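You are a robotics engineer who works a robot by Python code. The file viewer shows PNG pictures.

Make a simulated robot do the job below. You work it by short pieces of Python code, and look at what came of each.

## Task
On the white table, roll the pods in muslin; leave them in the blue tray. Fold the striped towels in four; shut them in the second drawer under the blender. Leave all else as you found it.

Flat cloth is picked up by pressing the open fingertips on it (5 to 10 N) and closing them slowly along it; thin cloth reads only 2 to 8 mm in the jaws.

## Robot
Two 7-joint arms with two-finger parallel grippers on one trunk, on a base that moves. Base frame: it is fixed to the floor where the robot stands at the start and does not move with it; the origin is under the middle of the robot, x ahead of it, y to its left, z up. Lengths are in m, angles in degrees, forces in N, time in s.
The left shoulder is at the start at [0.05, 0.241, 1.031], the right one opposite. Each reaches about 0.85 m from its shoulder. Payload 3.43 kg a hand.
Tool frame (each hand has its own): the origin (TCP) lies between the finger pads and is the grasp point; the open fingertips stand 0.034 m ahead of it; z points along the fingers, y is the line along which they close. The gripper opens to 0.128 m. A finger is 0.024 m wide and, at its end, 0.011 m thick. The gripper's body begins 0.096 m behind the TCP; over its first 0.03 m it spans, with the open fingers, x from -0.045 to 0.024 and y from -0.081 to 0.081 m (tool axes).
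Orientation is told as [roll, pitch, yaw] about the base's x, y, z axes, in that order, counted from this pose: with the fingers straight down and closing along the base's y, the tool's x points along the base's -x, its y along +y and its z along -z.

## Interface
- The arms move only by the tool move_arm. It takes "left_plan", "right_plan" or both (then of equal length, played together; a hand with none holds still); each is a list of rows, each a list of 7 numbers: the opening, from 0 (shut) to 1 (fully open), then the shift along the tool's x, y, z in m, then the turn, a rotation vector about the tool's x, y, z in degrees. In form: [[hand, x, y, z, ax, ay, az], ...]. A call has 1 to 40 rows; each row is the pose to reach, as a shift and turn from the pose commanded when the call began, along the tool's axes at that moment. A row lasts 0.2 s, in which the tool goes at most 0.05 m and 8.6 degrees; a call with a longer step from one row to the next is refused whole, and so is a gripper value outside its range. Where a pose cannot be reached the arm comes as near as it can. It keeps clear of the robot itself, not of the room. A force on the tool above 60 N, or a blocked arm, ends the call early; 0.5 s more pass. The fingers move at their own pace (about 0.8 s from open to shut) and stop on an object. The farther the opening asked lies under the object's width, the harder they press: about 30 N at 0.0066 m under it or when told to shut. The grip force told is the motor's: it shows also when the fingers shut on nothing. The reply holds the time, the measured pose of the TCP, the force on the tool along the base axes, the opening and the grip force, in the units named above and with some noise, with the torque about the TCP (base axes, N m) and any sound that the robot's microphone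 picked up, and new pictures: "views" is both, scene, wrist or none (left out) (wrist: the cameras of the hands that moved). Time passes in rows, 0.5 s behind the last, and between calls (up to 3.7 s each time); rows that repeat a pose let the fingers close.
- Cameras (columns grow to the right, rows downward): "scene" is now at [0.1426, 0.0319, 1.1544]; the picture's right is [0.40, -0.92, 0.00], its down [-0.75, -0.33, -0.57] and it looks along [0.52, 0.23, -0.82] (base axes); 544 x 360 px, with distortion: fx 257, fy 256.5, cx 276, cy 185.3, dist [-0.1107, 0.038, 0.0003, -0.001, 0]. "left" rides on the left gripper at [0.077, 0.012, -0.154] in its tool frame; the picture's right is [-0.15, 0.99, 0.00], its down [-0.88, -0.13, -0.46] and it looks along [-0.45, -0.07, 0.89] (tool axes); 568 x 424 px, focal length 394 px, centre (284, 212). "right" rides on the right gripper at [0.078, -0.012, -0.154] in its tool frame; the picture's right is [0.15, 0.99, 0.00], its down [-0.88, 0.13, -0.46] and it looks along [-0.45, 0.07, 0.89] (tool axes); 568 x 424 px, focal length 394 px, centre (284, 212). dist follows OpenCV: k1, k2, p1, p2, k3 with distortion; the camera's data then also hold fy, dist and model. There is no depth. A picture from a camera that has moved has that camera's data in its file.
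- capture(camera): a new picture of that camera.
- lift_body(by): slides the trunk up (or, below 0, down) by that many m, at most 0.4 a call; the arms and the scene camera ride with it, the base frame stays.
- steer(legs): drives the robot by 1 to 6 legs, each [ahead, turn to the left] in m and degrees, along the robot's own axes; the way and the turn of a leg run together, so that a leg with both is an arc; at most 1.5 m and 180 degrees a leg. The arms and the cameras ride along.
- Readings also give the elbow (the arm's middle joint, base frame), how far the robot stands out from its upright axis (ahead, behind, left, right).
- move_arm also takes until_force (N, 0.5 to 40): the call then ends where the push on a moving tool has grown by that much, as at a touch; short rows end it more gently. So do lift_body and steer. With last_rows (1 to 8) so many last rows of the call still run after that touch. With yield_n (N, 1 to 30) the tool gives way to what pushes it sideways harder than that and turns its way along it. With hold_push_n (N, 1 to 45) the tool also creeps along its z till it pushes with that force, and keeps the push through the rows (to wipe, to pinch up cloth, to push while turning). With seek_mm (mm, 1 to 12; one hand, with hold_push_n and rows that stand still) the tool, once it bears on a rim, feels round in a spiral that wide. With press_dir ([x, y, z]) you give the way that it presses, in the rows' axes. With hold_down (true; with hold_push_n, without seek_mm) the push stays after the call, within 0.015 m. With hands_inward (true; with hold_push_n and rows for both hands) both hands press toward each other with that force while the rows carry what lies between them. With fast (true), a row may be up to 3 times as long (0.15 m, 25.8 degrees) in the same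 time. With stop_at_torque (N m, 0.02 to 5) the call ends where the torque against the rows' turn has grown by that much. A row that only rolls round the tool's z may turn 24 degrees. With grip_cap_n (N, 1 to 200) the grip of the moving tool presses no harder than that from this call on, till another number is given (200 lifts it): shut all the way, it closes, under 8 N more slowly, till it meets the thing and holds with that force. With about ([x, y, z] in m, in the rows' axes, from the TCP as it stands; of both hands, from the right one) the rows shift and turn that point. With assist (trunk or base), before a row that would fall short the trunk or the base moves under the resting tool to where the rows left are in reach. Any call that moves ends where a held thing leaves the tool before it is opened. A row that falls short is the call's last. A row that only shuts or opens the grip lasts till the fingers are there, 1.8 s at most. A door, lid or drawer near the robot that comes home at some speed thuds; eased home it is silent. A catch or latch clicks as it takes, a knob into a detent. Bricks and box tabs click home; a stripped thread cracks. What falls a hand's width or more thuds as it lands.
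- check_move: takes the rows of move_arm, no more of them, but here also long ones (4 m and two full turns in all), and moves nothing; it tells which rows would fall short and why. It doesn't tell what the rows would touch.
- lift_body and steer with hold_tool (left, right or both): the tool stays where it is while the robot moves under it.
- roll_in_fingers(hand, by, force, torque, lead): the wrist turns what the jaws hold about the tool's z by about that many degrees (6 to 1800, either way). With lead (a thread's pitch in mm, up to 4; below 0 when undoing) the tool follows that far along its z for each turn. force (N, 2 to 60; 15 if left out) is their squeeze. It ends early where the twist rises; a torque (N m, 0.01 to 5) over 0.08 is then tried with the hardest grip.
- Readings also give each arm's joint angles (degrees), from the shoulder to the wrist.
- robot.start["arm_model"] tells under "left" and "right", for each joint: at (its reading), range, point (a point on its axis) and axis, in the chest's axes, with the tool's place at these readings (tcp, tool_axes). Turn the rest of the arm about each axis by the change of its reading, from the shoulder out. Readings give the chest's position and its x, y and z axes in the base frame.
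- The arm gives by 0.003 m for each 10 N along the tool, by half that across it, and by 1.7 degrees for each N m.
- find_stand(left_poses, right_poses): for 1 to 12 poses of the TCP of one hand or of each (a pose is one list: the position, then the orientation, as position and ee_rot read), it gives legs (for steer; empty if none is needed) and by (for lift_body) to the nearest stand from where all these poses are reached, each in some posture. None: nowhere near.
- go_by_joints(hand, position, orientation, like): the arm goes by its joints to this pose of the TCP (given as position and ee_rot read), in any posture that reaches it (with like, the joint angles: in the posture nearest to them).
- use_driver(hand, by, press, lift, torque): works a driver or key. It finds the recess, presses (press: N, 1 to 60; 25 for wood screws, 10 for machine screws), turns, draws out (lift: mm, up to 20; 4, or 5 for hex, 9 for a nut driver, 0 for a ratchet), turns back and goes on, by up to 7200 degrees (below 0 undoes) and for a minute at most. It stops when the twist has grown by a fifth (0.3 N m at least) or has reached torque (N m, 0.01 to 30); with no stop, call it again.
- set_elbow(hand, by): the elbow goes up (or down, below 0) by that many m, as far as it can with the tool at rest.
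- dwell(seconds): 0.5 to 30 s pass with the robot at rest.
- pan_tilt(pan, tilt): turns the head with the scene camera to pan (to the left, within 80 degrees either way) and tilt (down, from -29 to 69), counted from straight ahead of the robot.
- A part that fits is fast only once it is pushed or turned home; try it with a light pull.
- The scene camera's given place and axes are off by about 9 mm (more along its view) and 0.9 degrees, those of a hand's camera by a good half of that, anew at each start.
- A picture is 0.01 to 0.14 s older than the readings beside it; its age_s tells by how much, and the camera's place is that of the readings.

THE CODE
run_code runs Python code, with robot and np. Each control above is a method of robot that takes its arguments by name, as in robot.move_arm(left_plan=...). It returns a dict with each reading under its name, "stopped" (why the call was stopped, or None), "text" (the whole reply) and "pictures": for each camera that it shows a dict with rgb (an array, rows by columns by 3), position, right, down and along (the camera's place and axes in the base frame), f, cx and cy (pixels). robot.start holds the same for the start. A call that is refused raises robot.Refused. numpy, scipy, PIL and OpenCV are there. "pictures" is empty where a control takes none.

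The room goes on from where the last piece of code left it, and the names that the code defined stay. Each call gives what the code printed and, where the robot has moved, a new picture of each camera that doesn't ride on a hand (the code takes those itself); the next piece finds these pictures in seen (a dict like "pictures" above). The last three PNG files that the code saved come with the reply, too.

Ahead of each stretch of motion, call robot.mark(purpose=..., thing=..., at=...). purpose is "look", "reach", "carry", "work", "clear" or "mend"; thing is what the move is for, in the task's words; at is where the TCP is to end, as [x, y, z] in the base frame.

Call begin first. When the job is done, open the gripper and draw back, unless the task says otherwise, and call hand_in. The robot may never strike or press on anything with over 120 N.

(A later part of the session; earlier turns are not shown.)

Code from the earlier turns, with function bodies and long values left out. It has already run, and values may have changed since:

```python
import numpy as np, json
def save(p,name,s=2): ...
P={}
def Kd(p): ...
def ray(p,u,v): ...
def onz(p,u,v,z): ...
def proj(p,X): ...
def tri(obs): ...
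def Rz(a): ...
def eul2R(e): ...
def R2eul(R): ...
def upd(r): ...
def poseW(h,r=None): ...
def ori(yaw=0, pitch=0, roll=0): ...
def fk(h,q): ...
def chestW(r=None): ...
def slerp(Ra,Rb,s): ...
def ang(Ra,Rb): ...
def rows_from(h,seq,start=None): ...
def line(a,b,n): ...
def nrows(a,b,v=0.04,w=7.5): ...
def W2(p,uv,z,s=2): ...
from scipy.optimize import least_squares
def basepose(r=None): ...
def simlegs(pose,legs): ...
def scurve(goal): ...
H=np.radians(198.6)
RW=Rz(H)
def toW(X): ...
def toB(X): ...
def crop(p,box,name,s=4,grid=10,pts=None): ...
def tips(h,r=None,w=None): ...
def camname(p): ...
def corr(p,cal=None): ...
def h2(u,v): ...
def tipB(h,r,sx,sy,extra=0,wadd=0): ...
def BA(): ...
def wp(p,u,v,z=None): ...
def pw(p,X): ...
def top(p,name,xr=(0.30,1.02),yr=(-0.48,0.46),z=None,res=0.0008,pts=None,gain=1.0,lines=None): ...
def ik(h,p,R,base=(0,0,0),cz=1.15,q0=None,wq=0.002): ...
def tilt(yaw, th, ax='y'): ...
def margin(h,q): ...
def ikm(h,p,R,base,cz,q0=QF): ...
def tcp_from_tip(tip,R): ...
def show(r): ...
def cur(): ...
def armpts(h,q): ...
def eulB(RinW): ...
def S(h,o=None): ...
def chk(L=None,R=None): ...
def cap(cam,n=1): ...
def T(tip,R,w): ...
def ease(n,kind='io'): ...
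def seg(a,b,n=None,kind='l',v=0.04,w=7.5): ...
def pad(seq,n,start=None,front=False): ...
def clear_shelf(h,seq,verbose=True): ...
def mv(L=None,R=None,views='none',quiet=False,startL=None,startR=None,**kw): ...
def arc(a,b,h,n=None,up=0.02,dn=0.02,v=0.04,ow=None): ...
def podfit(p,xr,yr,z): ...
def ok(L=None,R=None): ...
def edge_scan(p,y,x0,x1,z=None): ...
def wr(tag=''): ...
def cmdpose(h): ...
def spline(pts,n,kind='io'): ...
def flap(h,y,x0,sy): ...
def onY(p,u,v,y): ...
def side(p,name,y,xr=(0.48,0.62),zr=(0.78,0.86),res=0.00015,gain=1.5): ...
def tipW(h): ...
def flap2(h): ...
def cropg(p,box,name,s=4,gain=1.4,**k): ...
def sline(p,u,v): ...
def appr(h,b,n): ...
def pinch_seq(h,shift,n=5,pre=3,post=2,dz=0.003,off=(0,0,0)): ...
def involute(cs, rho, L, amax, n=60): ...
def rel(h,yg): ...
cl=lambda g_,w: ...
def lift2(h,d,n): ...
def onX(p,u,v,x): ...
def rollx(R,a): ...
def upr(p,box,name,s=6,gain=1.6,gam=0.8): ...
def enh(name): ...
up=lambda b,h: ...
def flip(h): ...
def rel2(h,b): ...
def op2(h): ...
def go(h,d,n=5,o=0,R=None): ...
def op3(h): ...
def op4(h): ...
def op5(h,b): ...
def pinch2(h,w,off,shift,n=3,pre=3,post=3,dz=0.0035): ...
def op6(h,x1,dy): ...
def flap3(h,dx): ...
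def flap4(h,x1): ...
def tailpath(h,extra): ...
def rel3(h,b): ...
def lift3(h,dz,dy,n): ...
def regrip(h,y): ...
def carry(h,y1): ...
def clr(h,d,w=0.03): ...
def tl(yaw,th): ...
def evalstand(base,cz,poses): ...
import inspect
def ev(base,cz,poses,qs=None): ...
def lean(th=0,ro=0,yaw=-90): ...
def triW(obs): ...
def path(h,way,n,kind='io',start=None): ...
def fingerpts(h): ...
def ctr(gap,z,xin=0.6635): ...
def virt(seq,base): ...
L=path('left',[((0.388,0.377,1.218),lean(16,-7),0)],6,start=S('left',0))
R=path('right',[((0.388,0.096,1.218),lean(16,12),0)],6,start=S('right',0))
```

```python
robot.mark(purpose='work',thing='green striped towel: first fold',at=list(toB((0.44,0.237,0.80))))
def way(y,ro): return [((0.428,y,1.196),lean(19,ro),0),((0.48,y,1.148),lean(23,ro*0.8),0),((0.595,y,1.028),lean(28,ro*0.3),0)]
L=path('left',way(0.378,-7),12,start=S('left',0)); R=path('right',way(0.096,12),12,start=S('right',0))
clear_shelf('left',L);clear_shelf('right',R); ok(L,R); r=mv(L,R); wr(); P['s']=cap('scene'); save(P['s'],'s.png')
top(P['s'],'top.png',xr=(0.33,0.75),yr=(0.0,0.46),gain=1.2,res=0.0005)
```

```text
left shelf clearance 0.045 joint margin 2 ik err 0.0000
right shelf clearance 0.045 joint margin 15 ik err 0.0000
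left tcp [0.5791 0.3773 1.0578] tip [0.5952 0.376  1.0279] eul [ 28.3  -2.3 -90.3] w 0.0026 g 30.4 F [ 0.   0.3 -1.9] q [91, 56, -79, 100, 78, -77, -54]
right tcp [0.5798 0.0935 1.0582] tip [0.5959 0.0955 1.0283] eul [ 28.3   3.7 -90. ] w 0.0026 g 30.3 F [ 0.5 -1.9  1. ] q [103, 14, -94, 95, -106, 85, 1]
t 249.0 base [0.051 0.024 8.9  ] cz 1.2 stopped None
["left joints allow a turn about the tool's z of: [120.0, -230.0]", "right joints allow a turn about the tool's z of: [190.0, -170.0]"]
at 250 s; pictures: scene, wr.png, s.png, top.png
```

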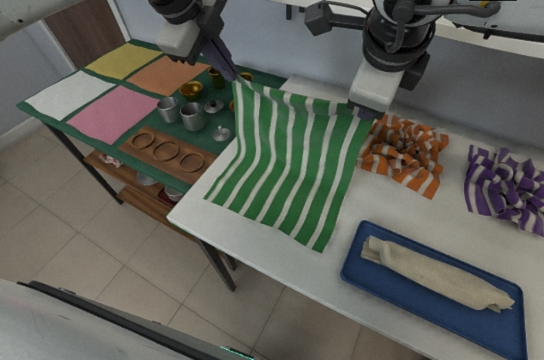

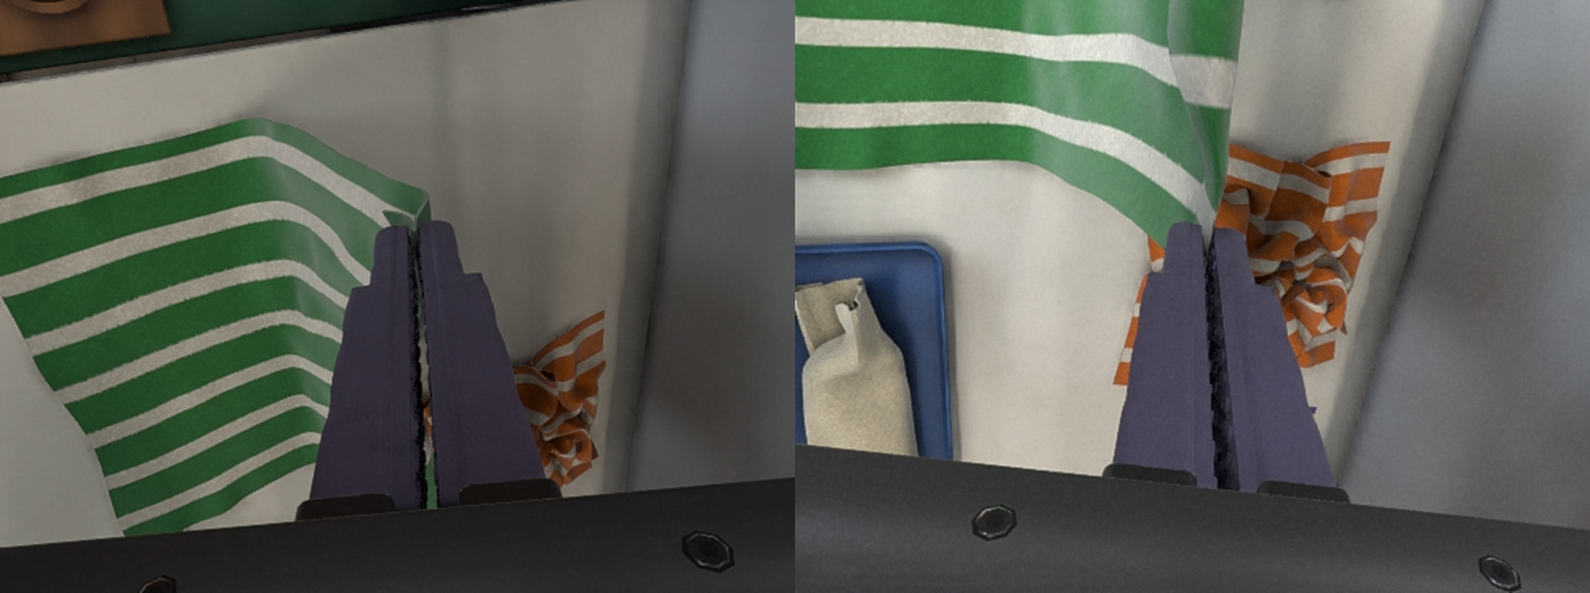

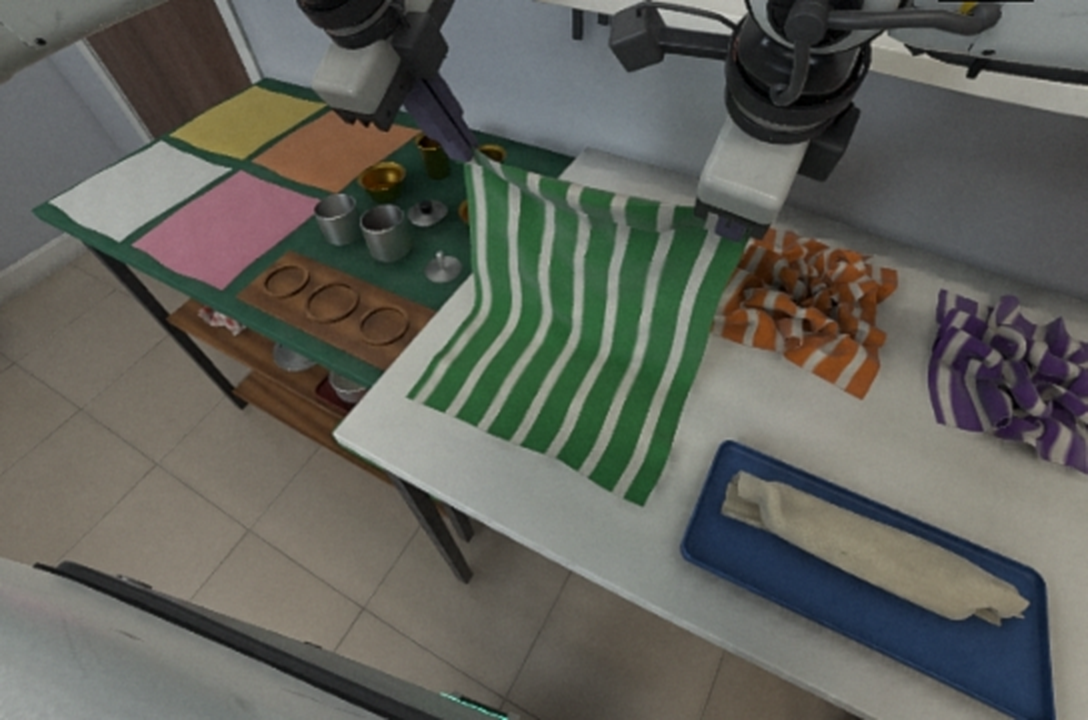

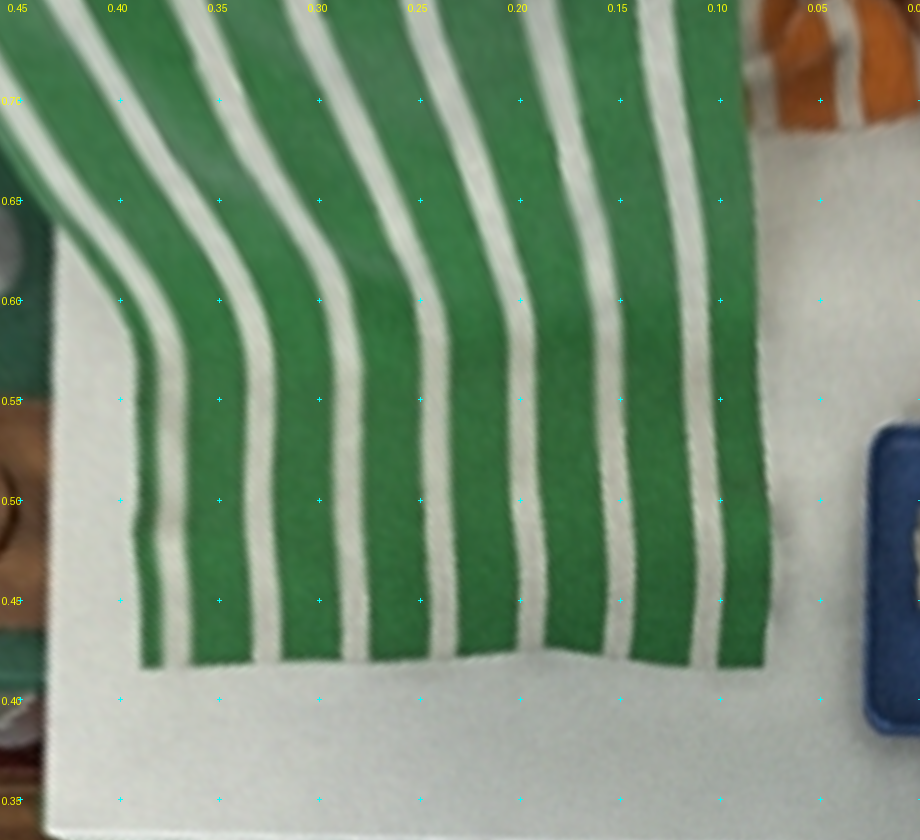

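```python
def way(y,ro): return [((0.622,y,0.982),lean(29,ro),0),((0.595,y,0.937),lean(24,ro*0.7),0),((0.53,y,0.872),lean(13,0),0),((0.478,y,0.822),lean(3,0),0),((0.468,y,0.801),lean(0,0),0)]
L=path('left',way(0.3755,-2),13,start=S('left',0)); R=path('right',way(0.093,3),13,start=S('right',0))
clear_shelf('left',L);clear_shelf('right',R); ok(L,R); r=mv(L,R); wr(); P['s']=cap('scene'); save(P['s'],'s.png')
top(P['s'],'top.png',xr=(0.33,0.75),yr=(0.0,0.46),gain=1.2,res=0.0005,z=0.794)
```

```text
left shelf clearance 0.019 joint margin 38 ik err 0.0000
right shelf clearance 0.018 joint margin 32 ik err 0.0000
left tcp [0.4673 0.3757 0.8358] tip [0.4673 0.3757 0.8018] eul [ -0.1   0.1 -89.9] w 0.0026 g 29.9 F [ 0.4  1.  -0.2] q [74, 53, -92, 96, 79, -77, -54]
right tcp [0.4674 0.0921 0.8358] tip [0.4673 0.0922 0.8018] eul [ -0.2   0.1 -90.2] w 0.0026 g 30.0 F [1.2 0.8 1. ] q [80, 11, -102, 89, -99, 76, -1]
t 252.9 base [0.051 0.024 8.9  ] cz 1.1999 stopped None
["left joints allow a turn about the tool's z of: [120.0, -230.0]", "right joints allow a turn about the tool's z of: [200.0, -170.0]"]
at 253 s; pictures: scene, wr.png, s.png, top.png
```

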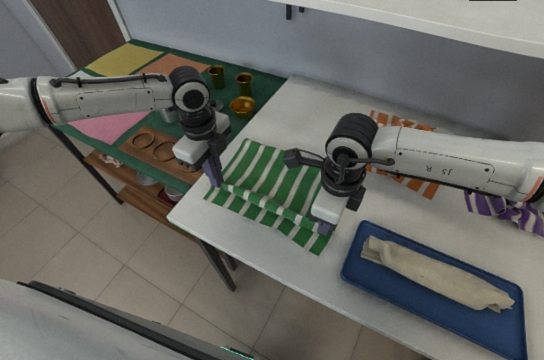

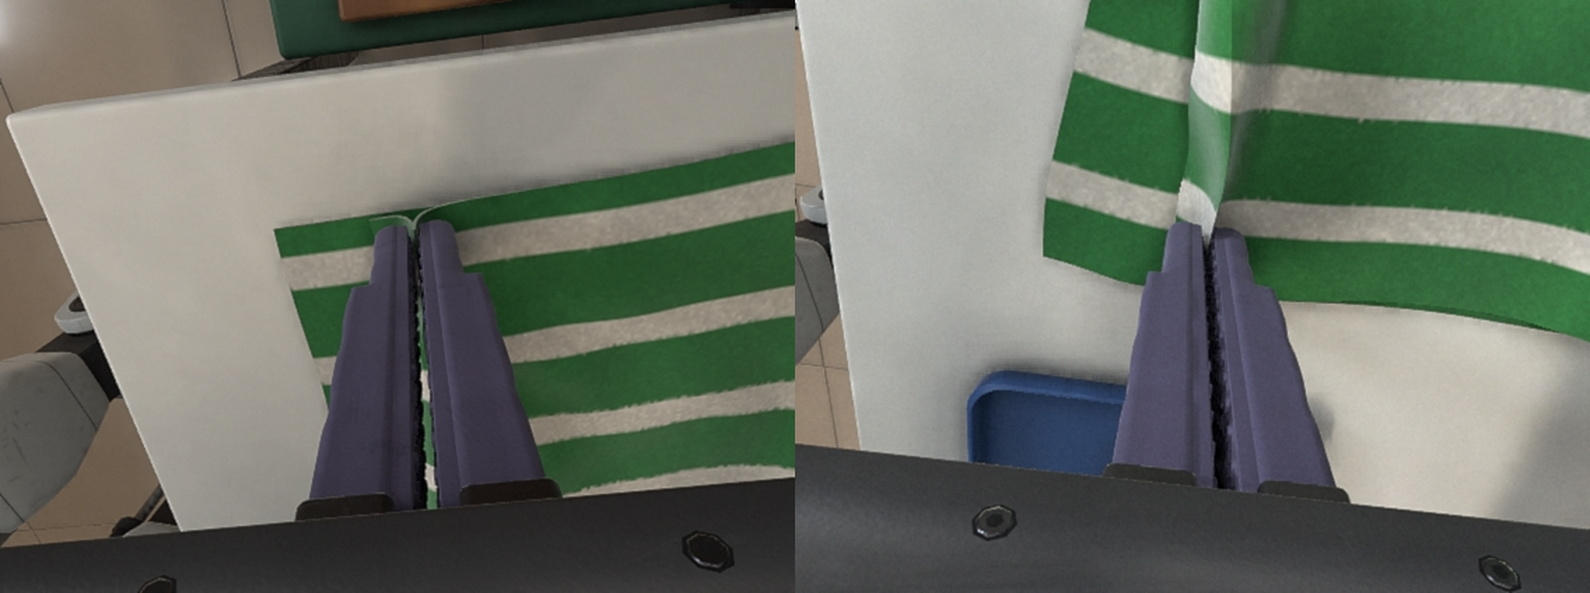

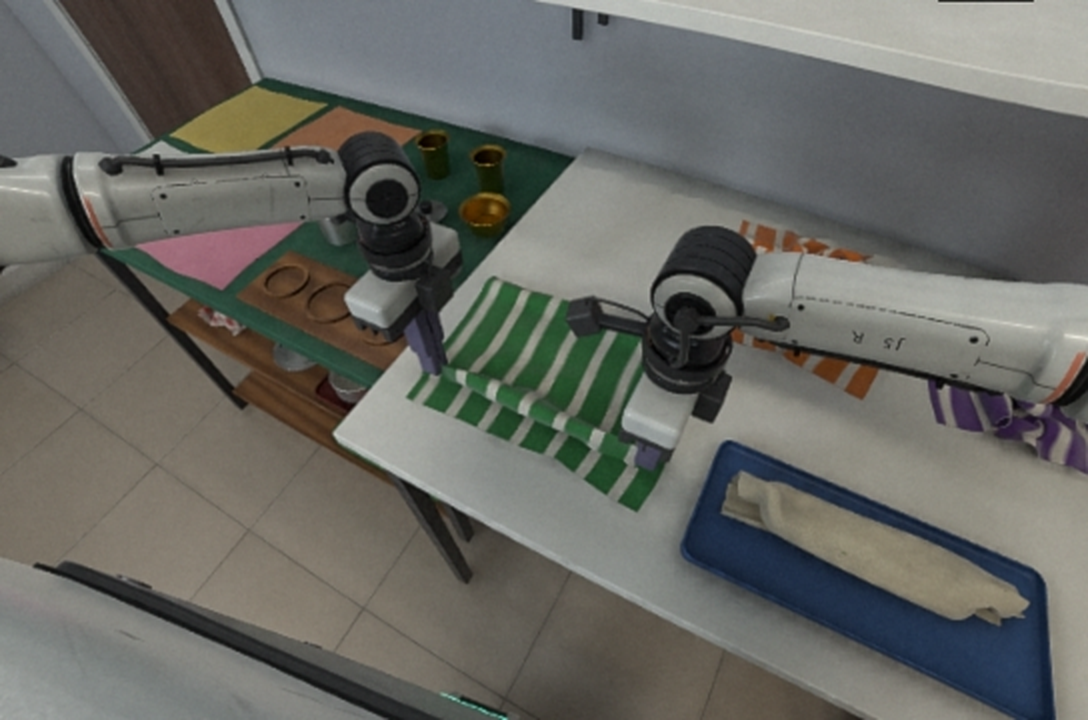

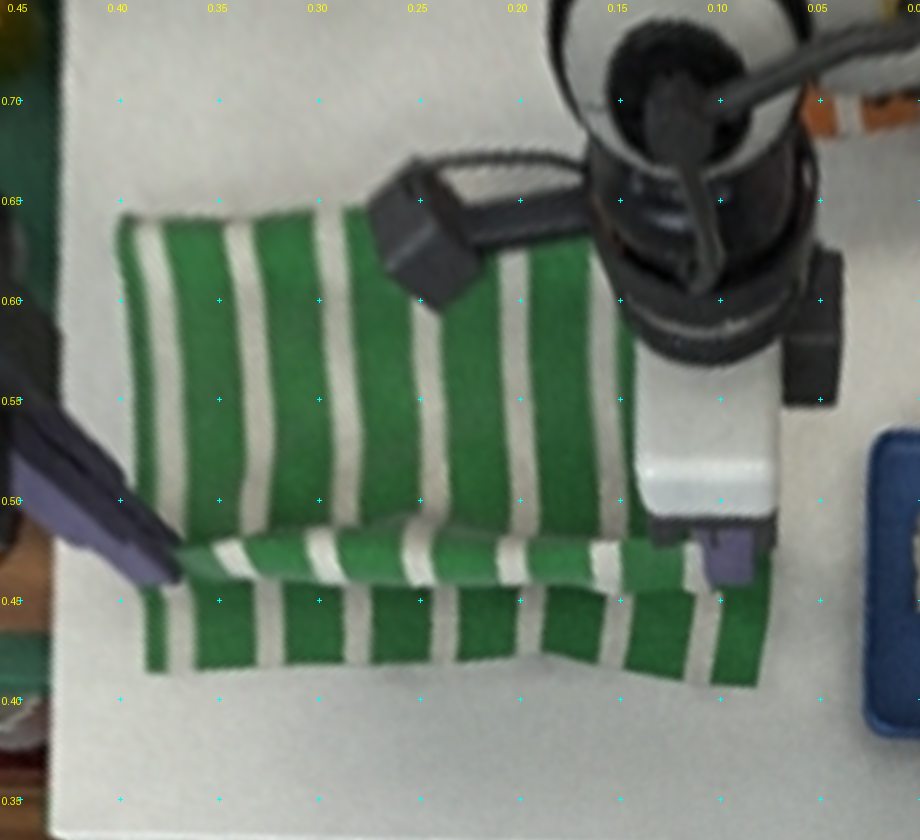

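```python
def unpinch(h,x,y,gap=0.044,z=0.7928,R=None):
    R=lean(0,0) if R is None else R
    a=T((x,y,z),R,0.0); b=T((x-gap/2,y,z),R,gap); 
    s=seg(S(h,0),a,n=2)+seg(a,b,n=7)+[b]
    return s+seg(b,up(b,0.03),n=3,kind='io')
L=unpinch('left',0.4655,0.3755); R=unpinch('right',0.462,0.093)
ok(L,R); r=mv(L,R); wr(); P['s']=cap('scene')
top(P['s'],'top.png',xr=(0.33,0.75),yr=(0.0,0.46),gain=1.2,res=0.0005,z=0.794)
```

```text
left tcp [0.4444 0.3758 0.857 ] tip [0.4444 0.3757 0.823 ] eul [  0.   -0.1 -89.9] w 0.0436 g 0.1 F [0.1 1.  0.2] q [75, 57, -91, 104, 79, -79, -51]
right tcp [0.4406 0.0933 0.8566] tip [0.4406 0.0933 0.8226] eul [  0.1  -0.1 -90.2] w 0.0439 g 0.1 F [-0.6  0.  -0.7] q [82, 11, -101, 96, -99, 79, 5]
t 256.5 base [0.051 0.024 8.9  ] cz 1.1999 stopped None
["left joints allow a turn about the tool's z of: [120.0, -220.0]", "right joints allow a turn about the tool's z of: [170.0, -170.0]"]
at 257 s; pictures: scene, wr.png, top.png
```

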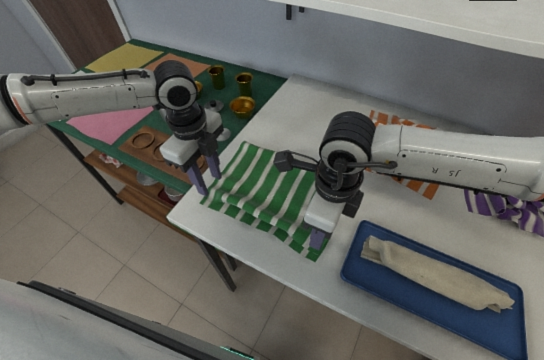

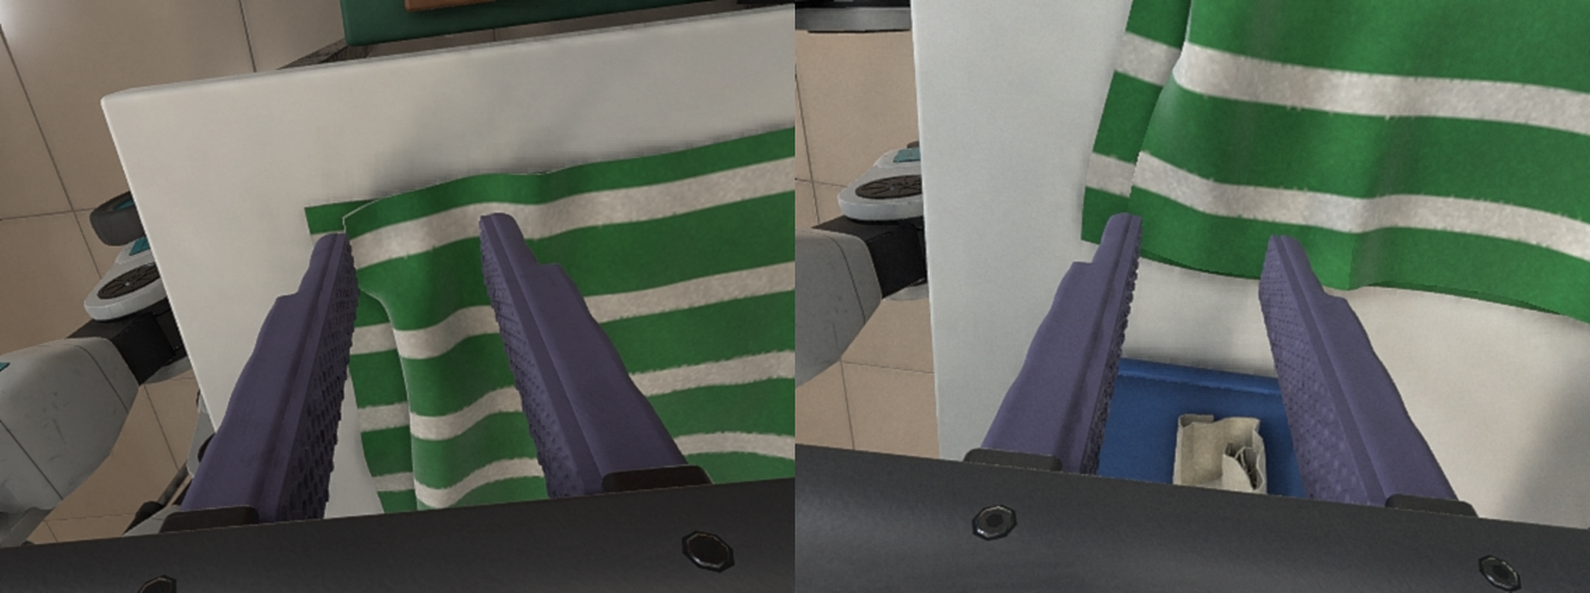

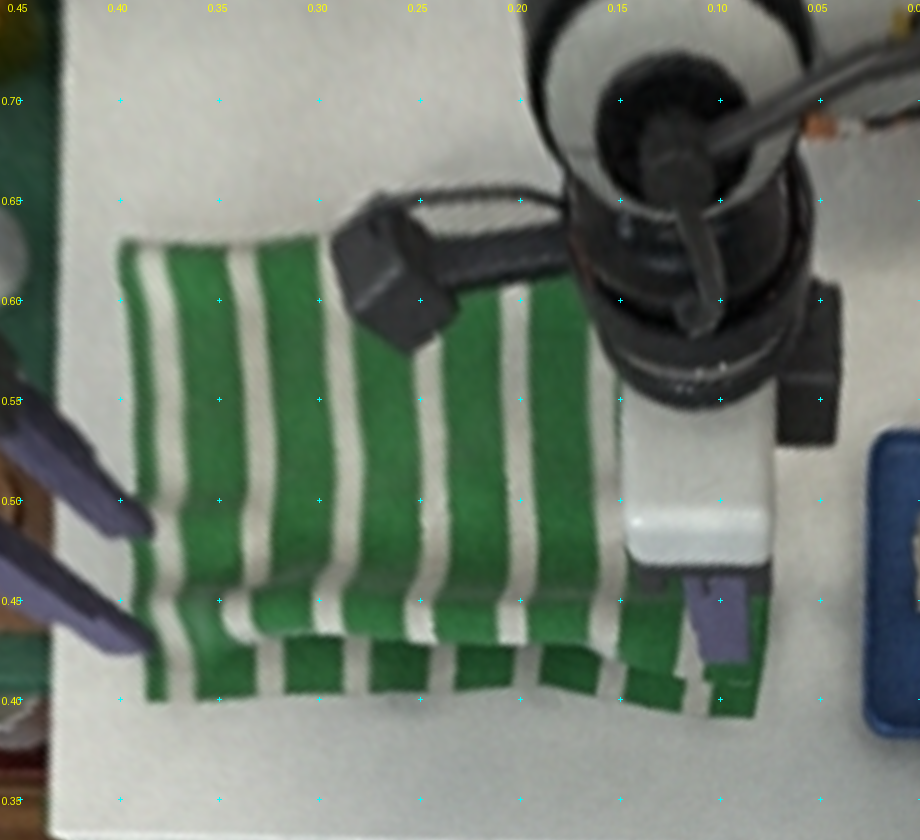

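```python
P['s']=cap('scene',3)
cropg(P['s'],(190,160,345,270),'c1.png',s=8,gain=1.3)
cropg(P['l'],(200,110,420,370),'c2.png',s=4,gain=1.5)
cropg(P['r'],(180,0,440,230),'c3.png',s=4,gain=1.2)
```

```text
at 257 s; pictures: c1.png, c2.png, c3.png
```

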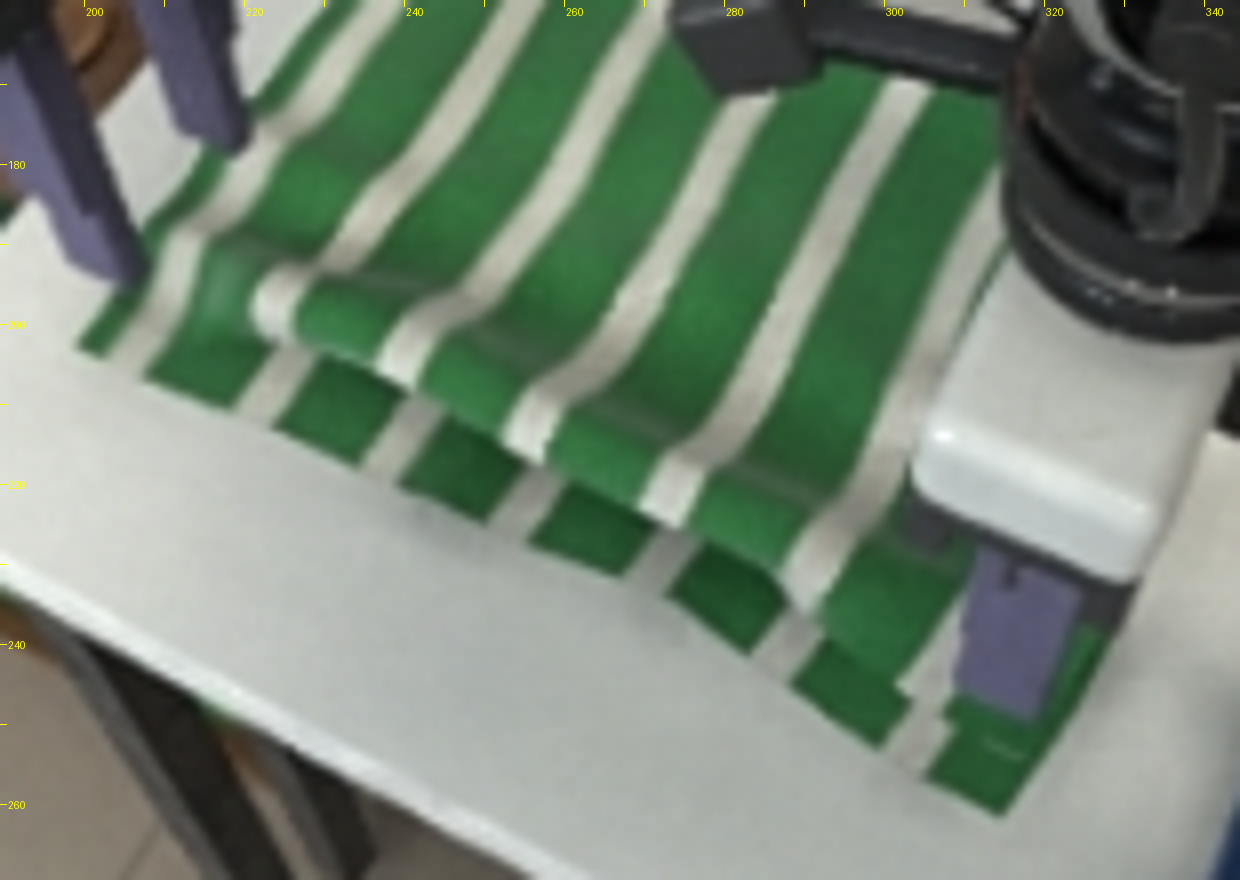

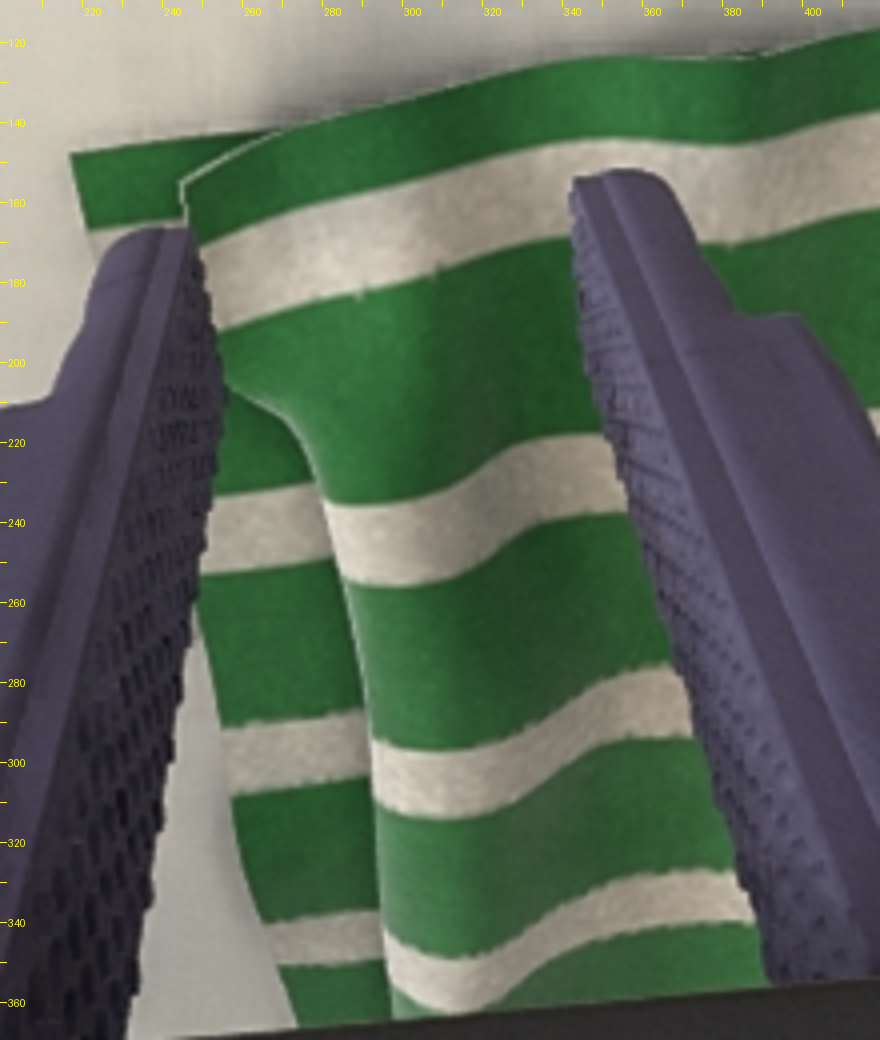

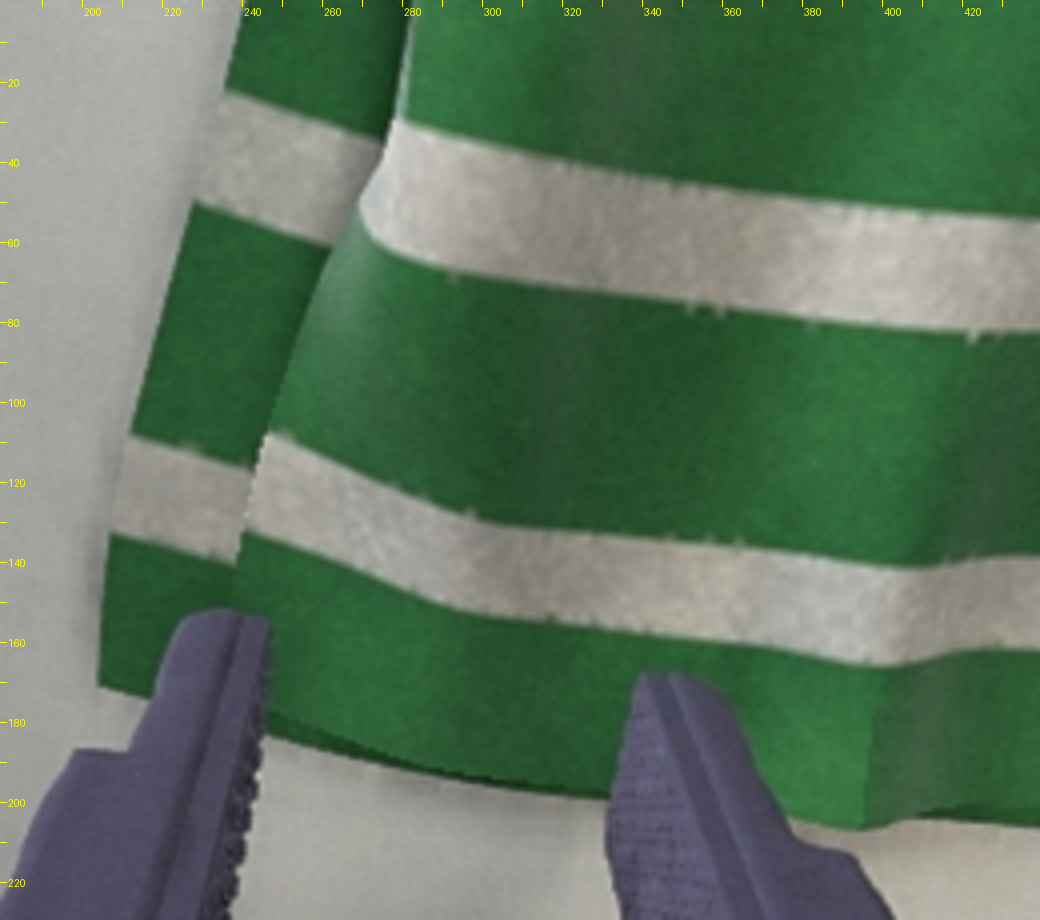

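```python
print('top corner L',wp(P['l'],245,156,0.798),'low',wp(P['l'],217,148,0.792))
print('top corner R',wp(P['r'],237,178,0.796),wp(P['r'],246,108,0.798),'low',wp(P['r'],204,171,0.792))
robot.mark(purpose='work',thing='green striped towel: smooth the top edge',at=list(toB((0.43,0.235,0.794))))
def smooth(h,x,y,dy):
    R=lean(2,0); g=0.016
    s=path(h,[((x,y,0.803),R,g),((x,y,0.7935),R,g)],4)
    a=s[-1]; b=T((x-0.002,y+dy,0.7935),R,g)
    s+=[a]+seg(a,b,n=3)+[b]
    return s+seg(b,up(b,0.03),n=3,kind='io')
L=smooth('left',0.436,0.370,0.011); R=smooth('right',0.430,0.097,-0.011)
ok(L,R); r=mv(L,R); wr(); P['s']=cap('scene')
top(P['s'],'top.png',xr=(0.33,0.75),yr=(0.0,0.46),gain=1.2,res=0.0005,z=0.794)
```

```text
top corner L [0.4177 0.3857 0.798 ] low [0.4023 0.3903 0.792 ]
top corner R [0.4121 0.0805 0.796 ] [0.4134 0.1208 0.798 ] low [0.3928 0.0804 0.792 ]
left tcp [0.4329 0.3808 0.8568] tip [0.4339 0.3808 0.8228] eul [  1.8  -0.1 -89.9] w 0.0155 g 0.1 F [ 0.5  0.3 -0.3] q [75, 61, -91, 108, 77, -77, -50]
right tcp [0.4263 0.0861 0.8572] tip [0.4275 0.086  0.8232] eul [  1.9  -0.2 -89.9] w 0.0158 g 0.0 F [ 1.1  1.1 -1.1] q [82, 12, -102, 101, -102, 79, 9]
t 259.4 base [0.051 0.024 8.9  ] cz 1.2008 stopped None
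["left joints allow a turn about the tool's z of: [120.0, -220.0]", "right joints allow a turn about the tool's z of: [180.0, -180.0]"]
at 259 s; pictures: scene, wr.png, top.png
```

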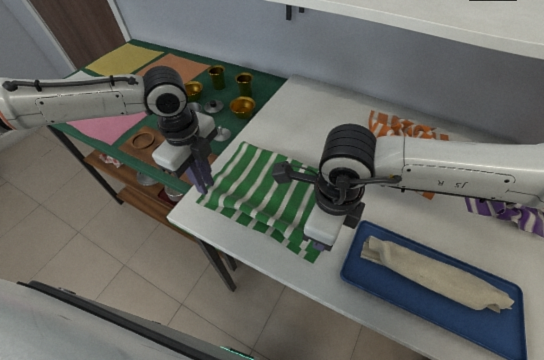

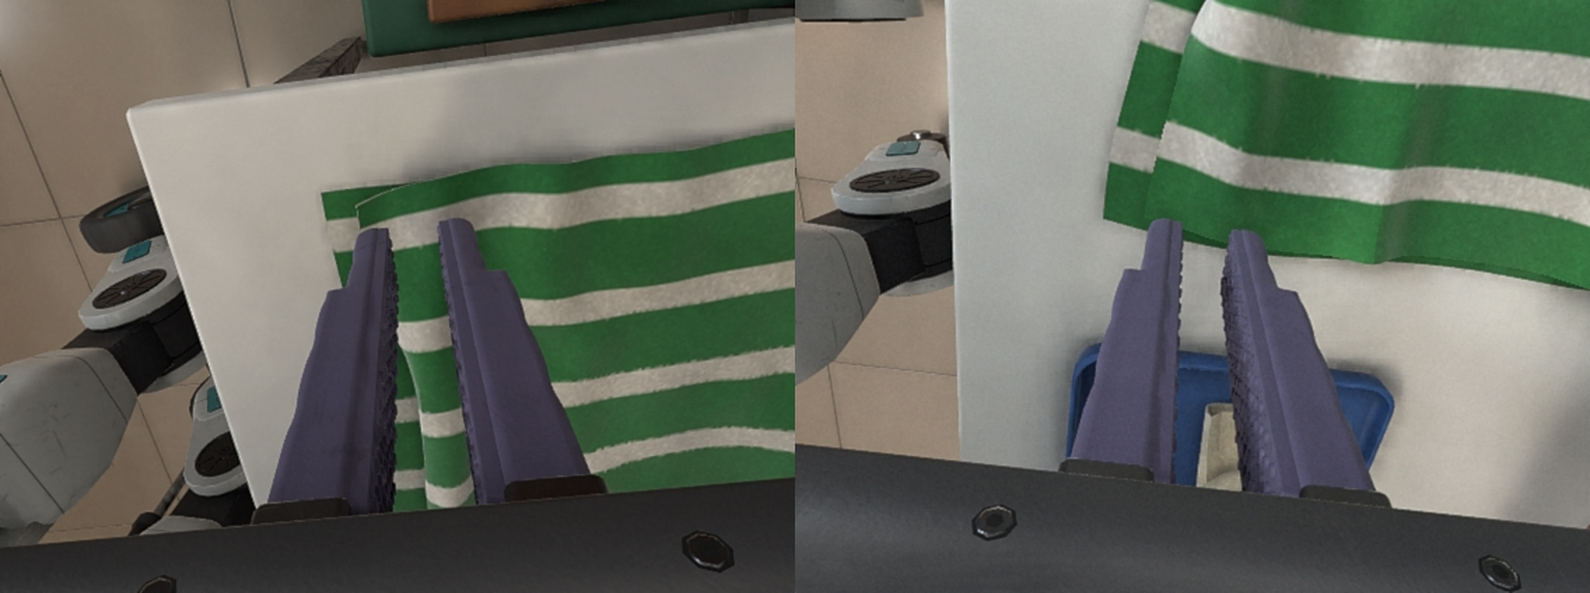

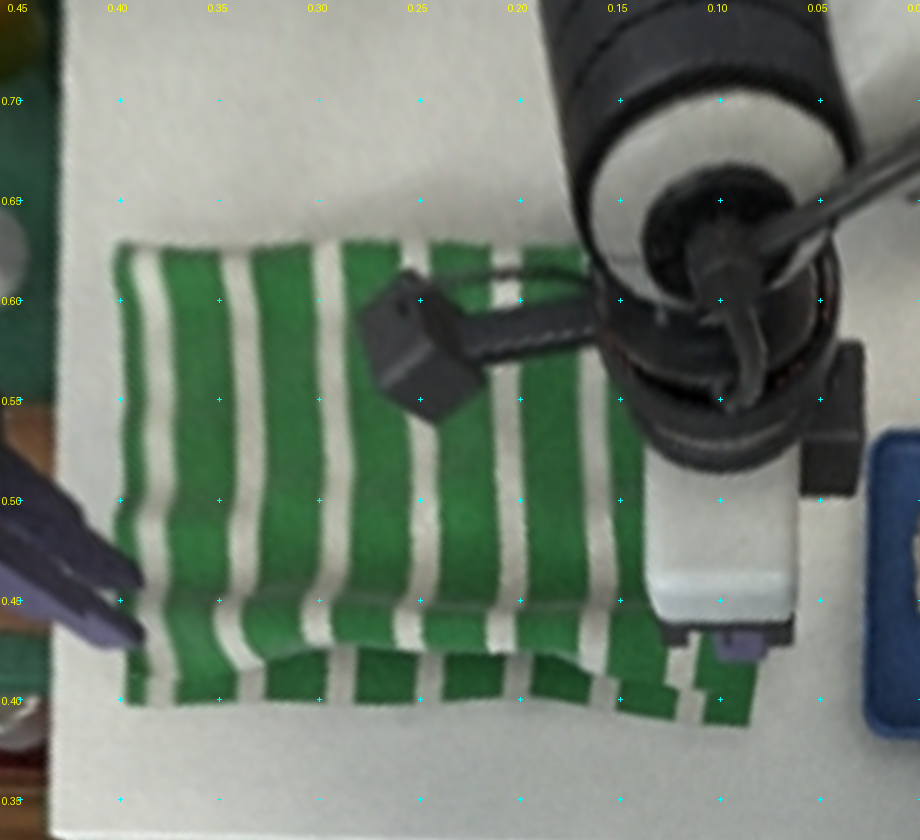

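```python
HW=np.radians(198.6)
def setframe(n):
    global H,RW,FRAME
    FRAME=n; H=HW if n=='W' else HW-np.pi; RW=Rz(H)
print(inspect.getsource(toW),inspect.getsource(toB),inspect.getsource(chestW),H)
robot.mark(purpose='clear',thing='green striped towel',at=list(toB((0.47,-0.05,0.93))))
L=path('left',[((0.39,0.33,0.93),lean(12,0,-81),0.03)],9)
R=path('right',[((0.44,0.05,0.89),lean(20,0,-87),0.03),((0.50,-0.06,0.93),lean(50,0,-81),0.045)],9)
ok(L,R); r=mv(L,R)
print(r['stands out'])
for legs in([[-0.18,85],[0.24,86.1]],[[-0.22,95],[0.17,76.1]]):
    print(simlegs(basepose(),legs[:1]),simlegs(basepose(),legs))
```

```text
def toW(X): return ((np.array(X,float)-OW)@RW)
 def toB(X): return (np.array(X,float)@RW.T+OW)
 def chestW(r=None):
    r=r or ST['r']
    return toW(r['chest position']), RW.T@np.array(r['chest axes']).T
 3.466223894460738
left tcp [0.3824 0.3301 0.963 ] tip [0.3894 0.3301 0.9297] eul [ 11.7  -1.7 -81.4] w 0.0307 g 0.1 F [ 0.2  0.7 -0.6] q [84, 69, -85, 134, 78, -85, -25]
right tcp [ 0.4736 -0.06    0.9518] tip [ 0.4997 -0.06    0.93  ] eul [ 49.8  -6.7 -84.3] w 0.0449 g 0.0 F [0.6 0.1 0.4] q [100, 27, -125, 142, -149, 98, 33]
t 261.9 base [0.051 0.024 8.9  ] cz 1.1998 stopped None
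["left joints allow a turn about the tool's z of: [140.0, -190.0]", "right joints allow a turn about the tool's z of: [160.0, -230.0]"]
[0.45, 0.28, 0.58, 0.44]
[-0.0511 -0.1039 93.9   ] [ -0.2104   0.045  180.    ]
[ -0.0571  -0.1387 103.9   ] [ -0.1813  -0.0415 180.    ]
at 262 s; pictures: scene
```

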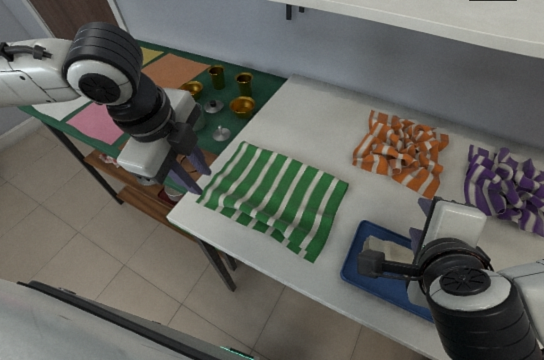

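```python
P['g1']=cap('scene',2)
def legs2(goal,t1,sign=(-1,1)):
    p=basepose(); tot=(goal[2]-p[2])
    def res(v): return (simlegs(p,[[v[0],v[2]],[v[1],tot-v[2]]])-np.array([goal[0],goal[1],p[2]+tot]))*[1,1,0]+[0,0,1e-4*(v[2]-t1)]
    v=least_squares(res,[0.2*sign[0],0.2*sign[1],t1]).x
    return [[round(float(v[0]),4),round(float(v[2]),2)],[round(float(v[1]),4),round(float(tot-v[2]),2)]]
lg=legs2((-0.27,-0.02,180),100); print(lg,simlegs(basepose(),lg[:1]),simlegs(basepose(),lg))
robot.mark(purpose='reach',thing='second drawer under the blender',at=list(toB((-0.90,0.12,0.56))))
r=upd(robot.steer(legs=lg)); setframe('D'); show(r)
r=upd(robot.pan_tilt(pan=-10,tilt=45)); P['d1']=cap('scene',2); save(P['d1'],'s.png')
```

```text
[[-0.2545, 100.0], [0.2699, 71.1]] [ -0.0642  -0.1671 108.9   ] [ -0.27  -0.02 180.  ]
left tcp [0.6459 0.2623 0.9635] tip [0.6529 0.261  0.9302] eul [ 11.9  -1.9 -91.4] w 0.0307 g 0.1 F [ 0.5  0.6 -0.1] q [84, 69, -84, 134, 78, -84, -25]
right tcp [ 0.6694 -0.1381  0.9525] tip [ 0.6951 -0.1424  0.9307] eul [ 49.7  -6.7 -93.7] w 0.0449 g 0.1 F [ 1.4  0.6 -1.1] q [100, 28, -125, 143, -149, 97, 33]
t 269.6 base [ 0.267  0.016 -1.1  ] cz 1.1998 stopped None
['cut short: leg 1']
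at 271 s; pictures: scene, s.png
```

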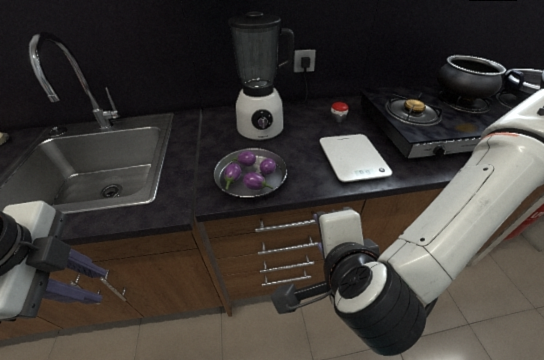

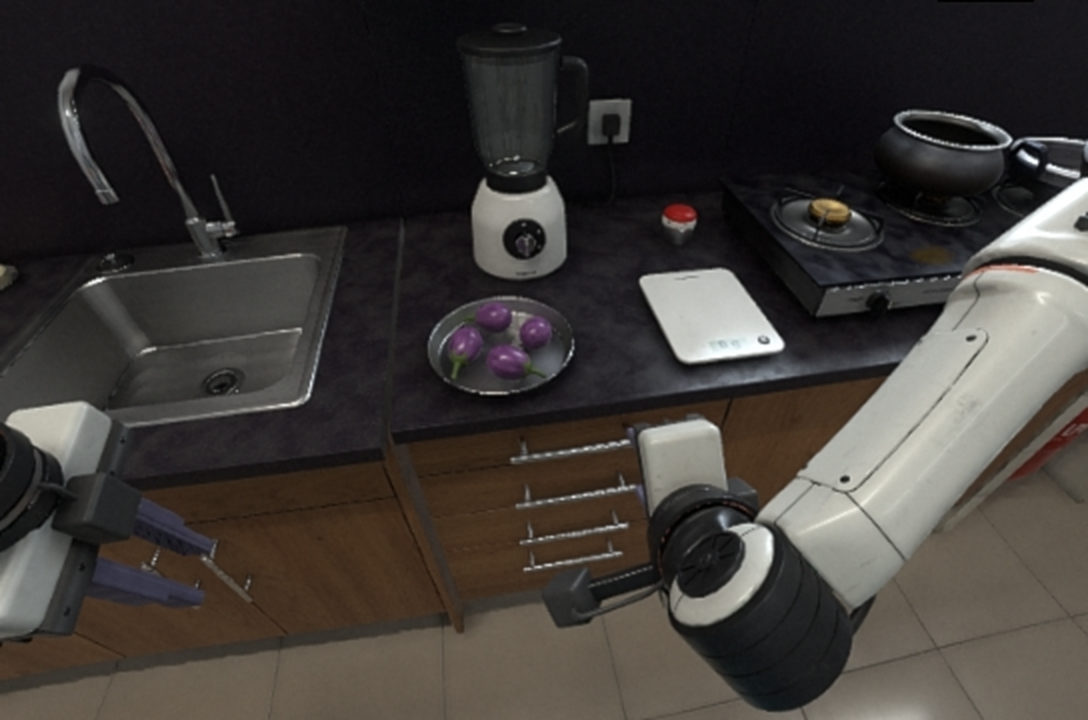

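```python
print(r['text'][-400:])
cropg(P['d1'],(195,200,335,300),'c1.png',s=8,gain=1.5)
cropg(P['s0'],(180,145,400,265),'c2.png',s=6,gain=1.5)
P['r']=cap('right'); save(P['r'],'r.png')
```

```text
right_grasp_force: 0.1
right_joint angles: [99.9, 27.5, -124.9, 142.6, -148.8, 97.3, 32.8]
right_elbow: [0.262, -0.152, 1.237]
trunk travel left (down, up): [-0.371, 0.03]
robot x, y, heading: [-0.164, 0.1004, 17.5]
stands out: [0.45, 0.28, 0.58, 0.44]
chest position: [-0.1641, 0.1017, 1.1998]
chest axes: [[0.9538, 0.3006, 0.0], [-0.3006, 0.9538, 0.0], [0.0, 0.0, 1.0]]
head pan, tilt: [-9.9, 45.0]
at 271 s; pictures: c1.png, c2.png, r.png
```

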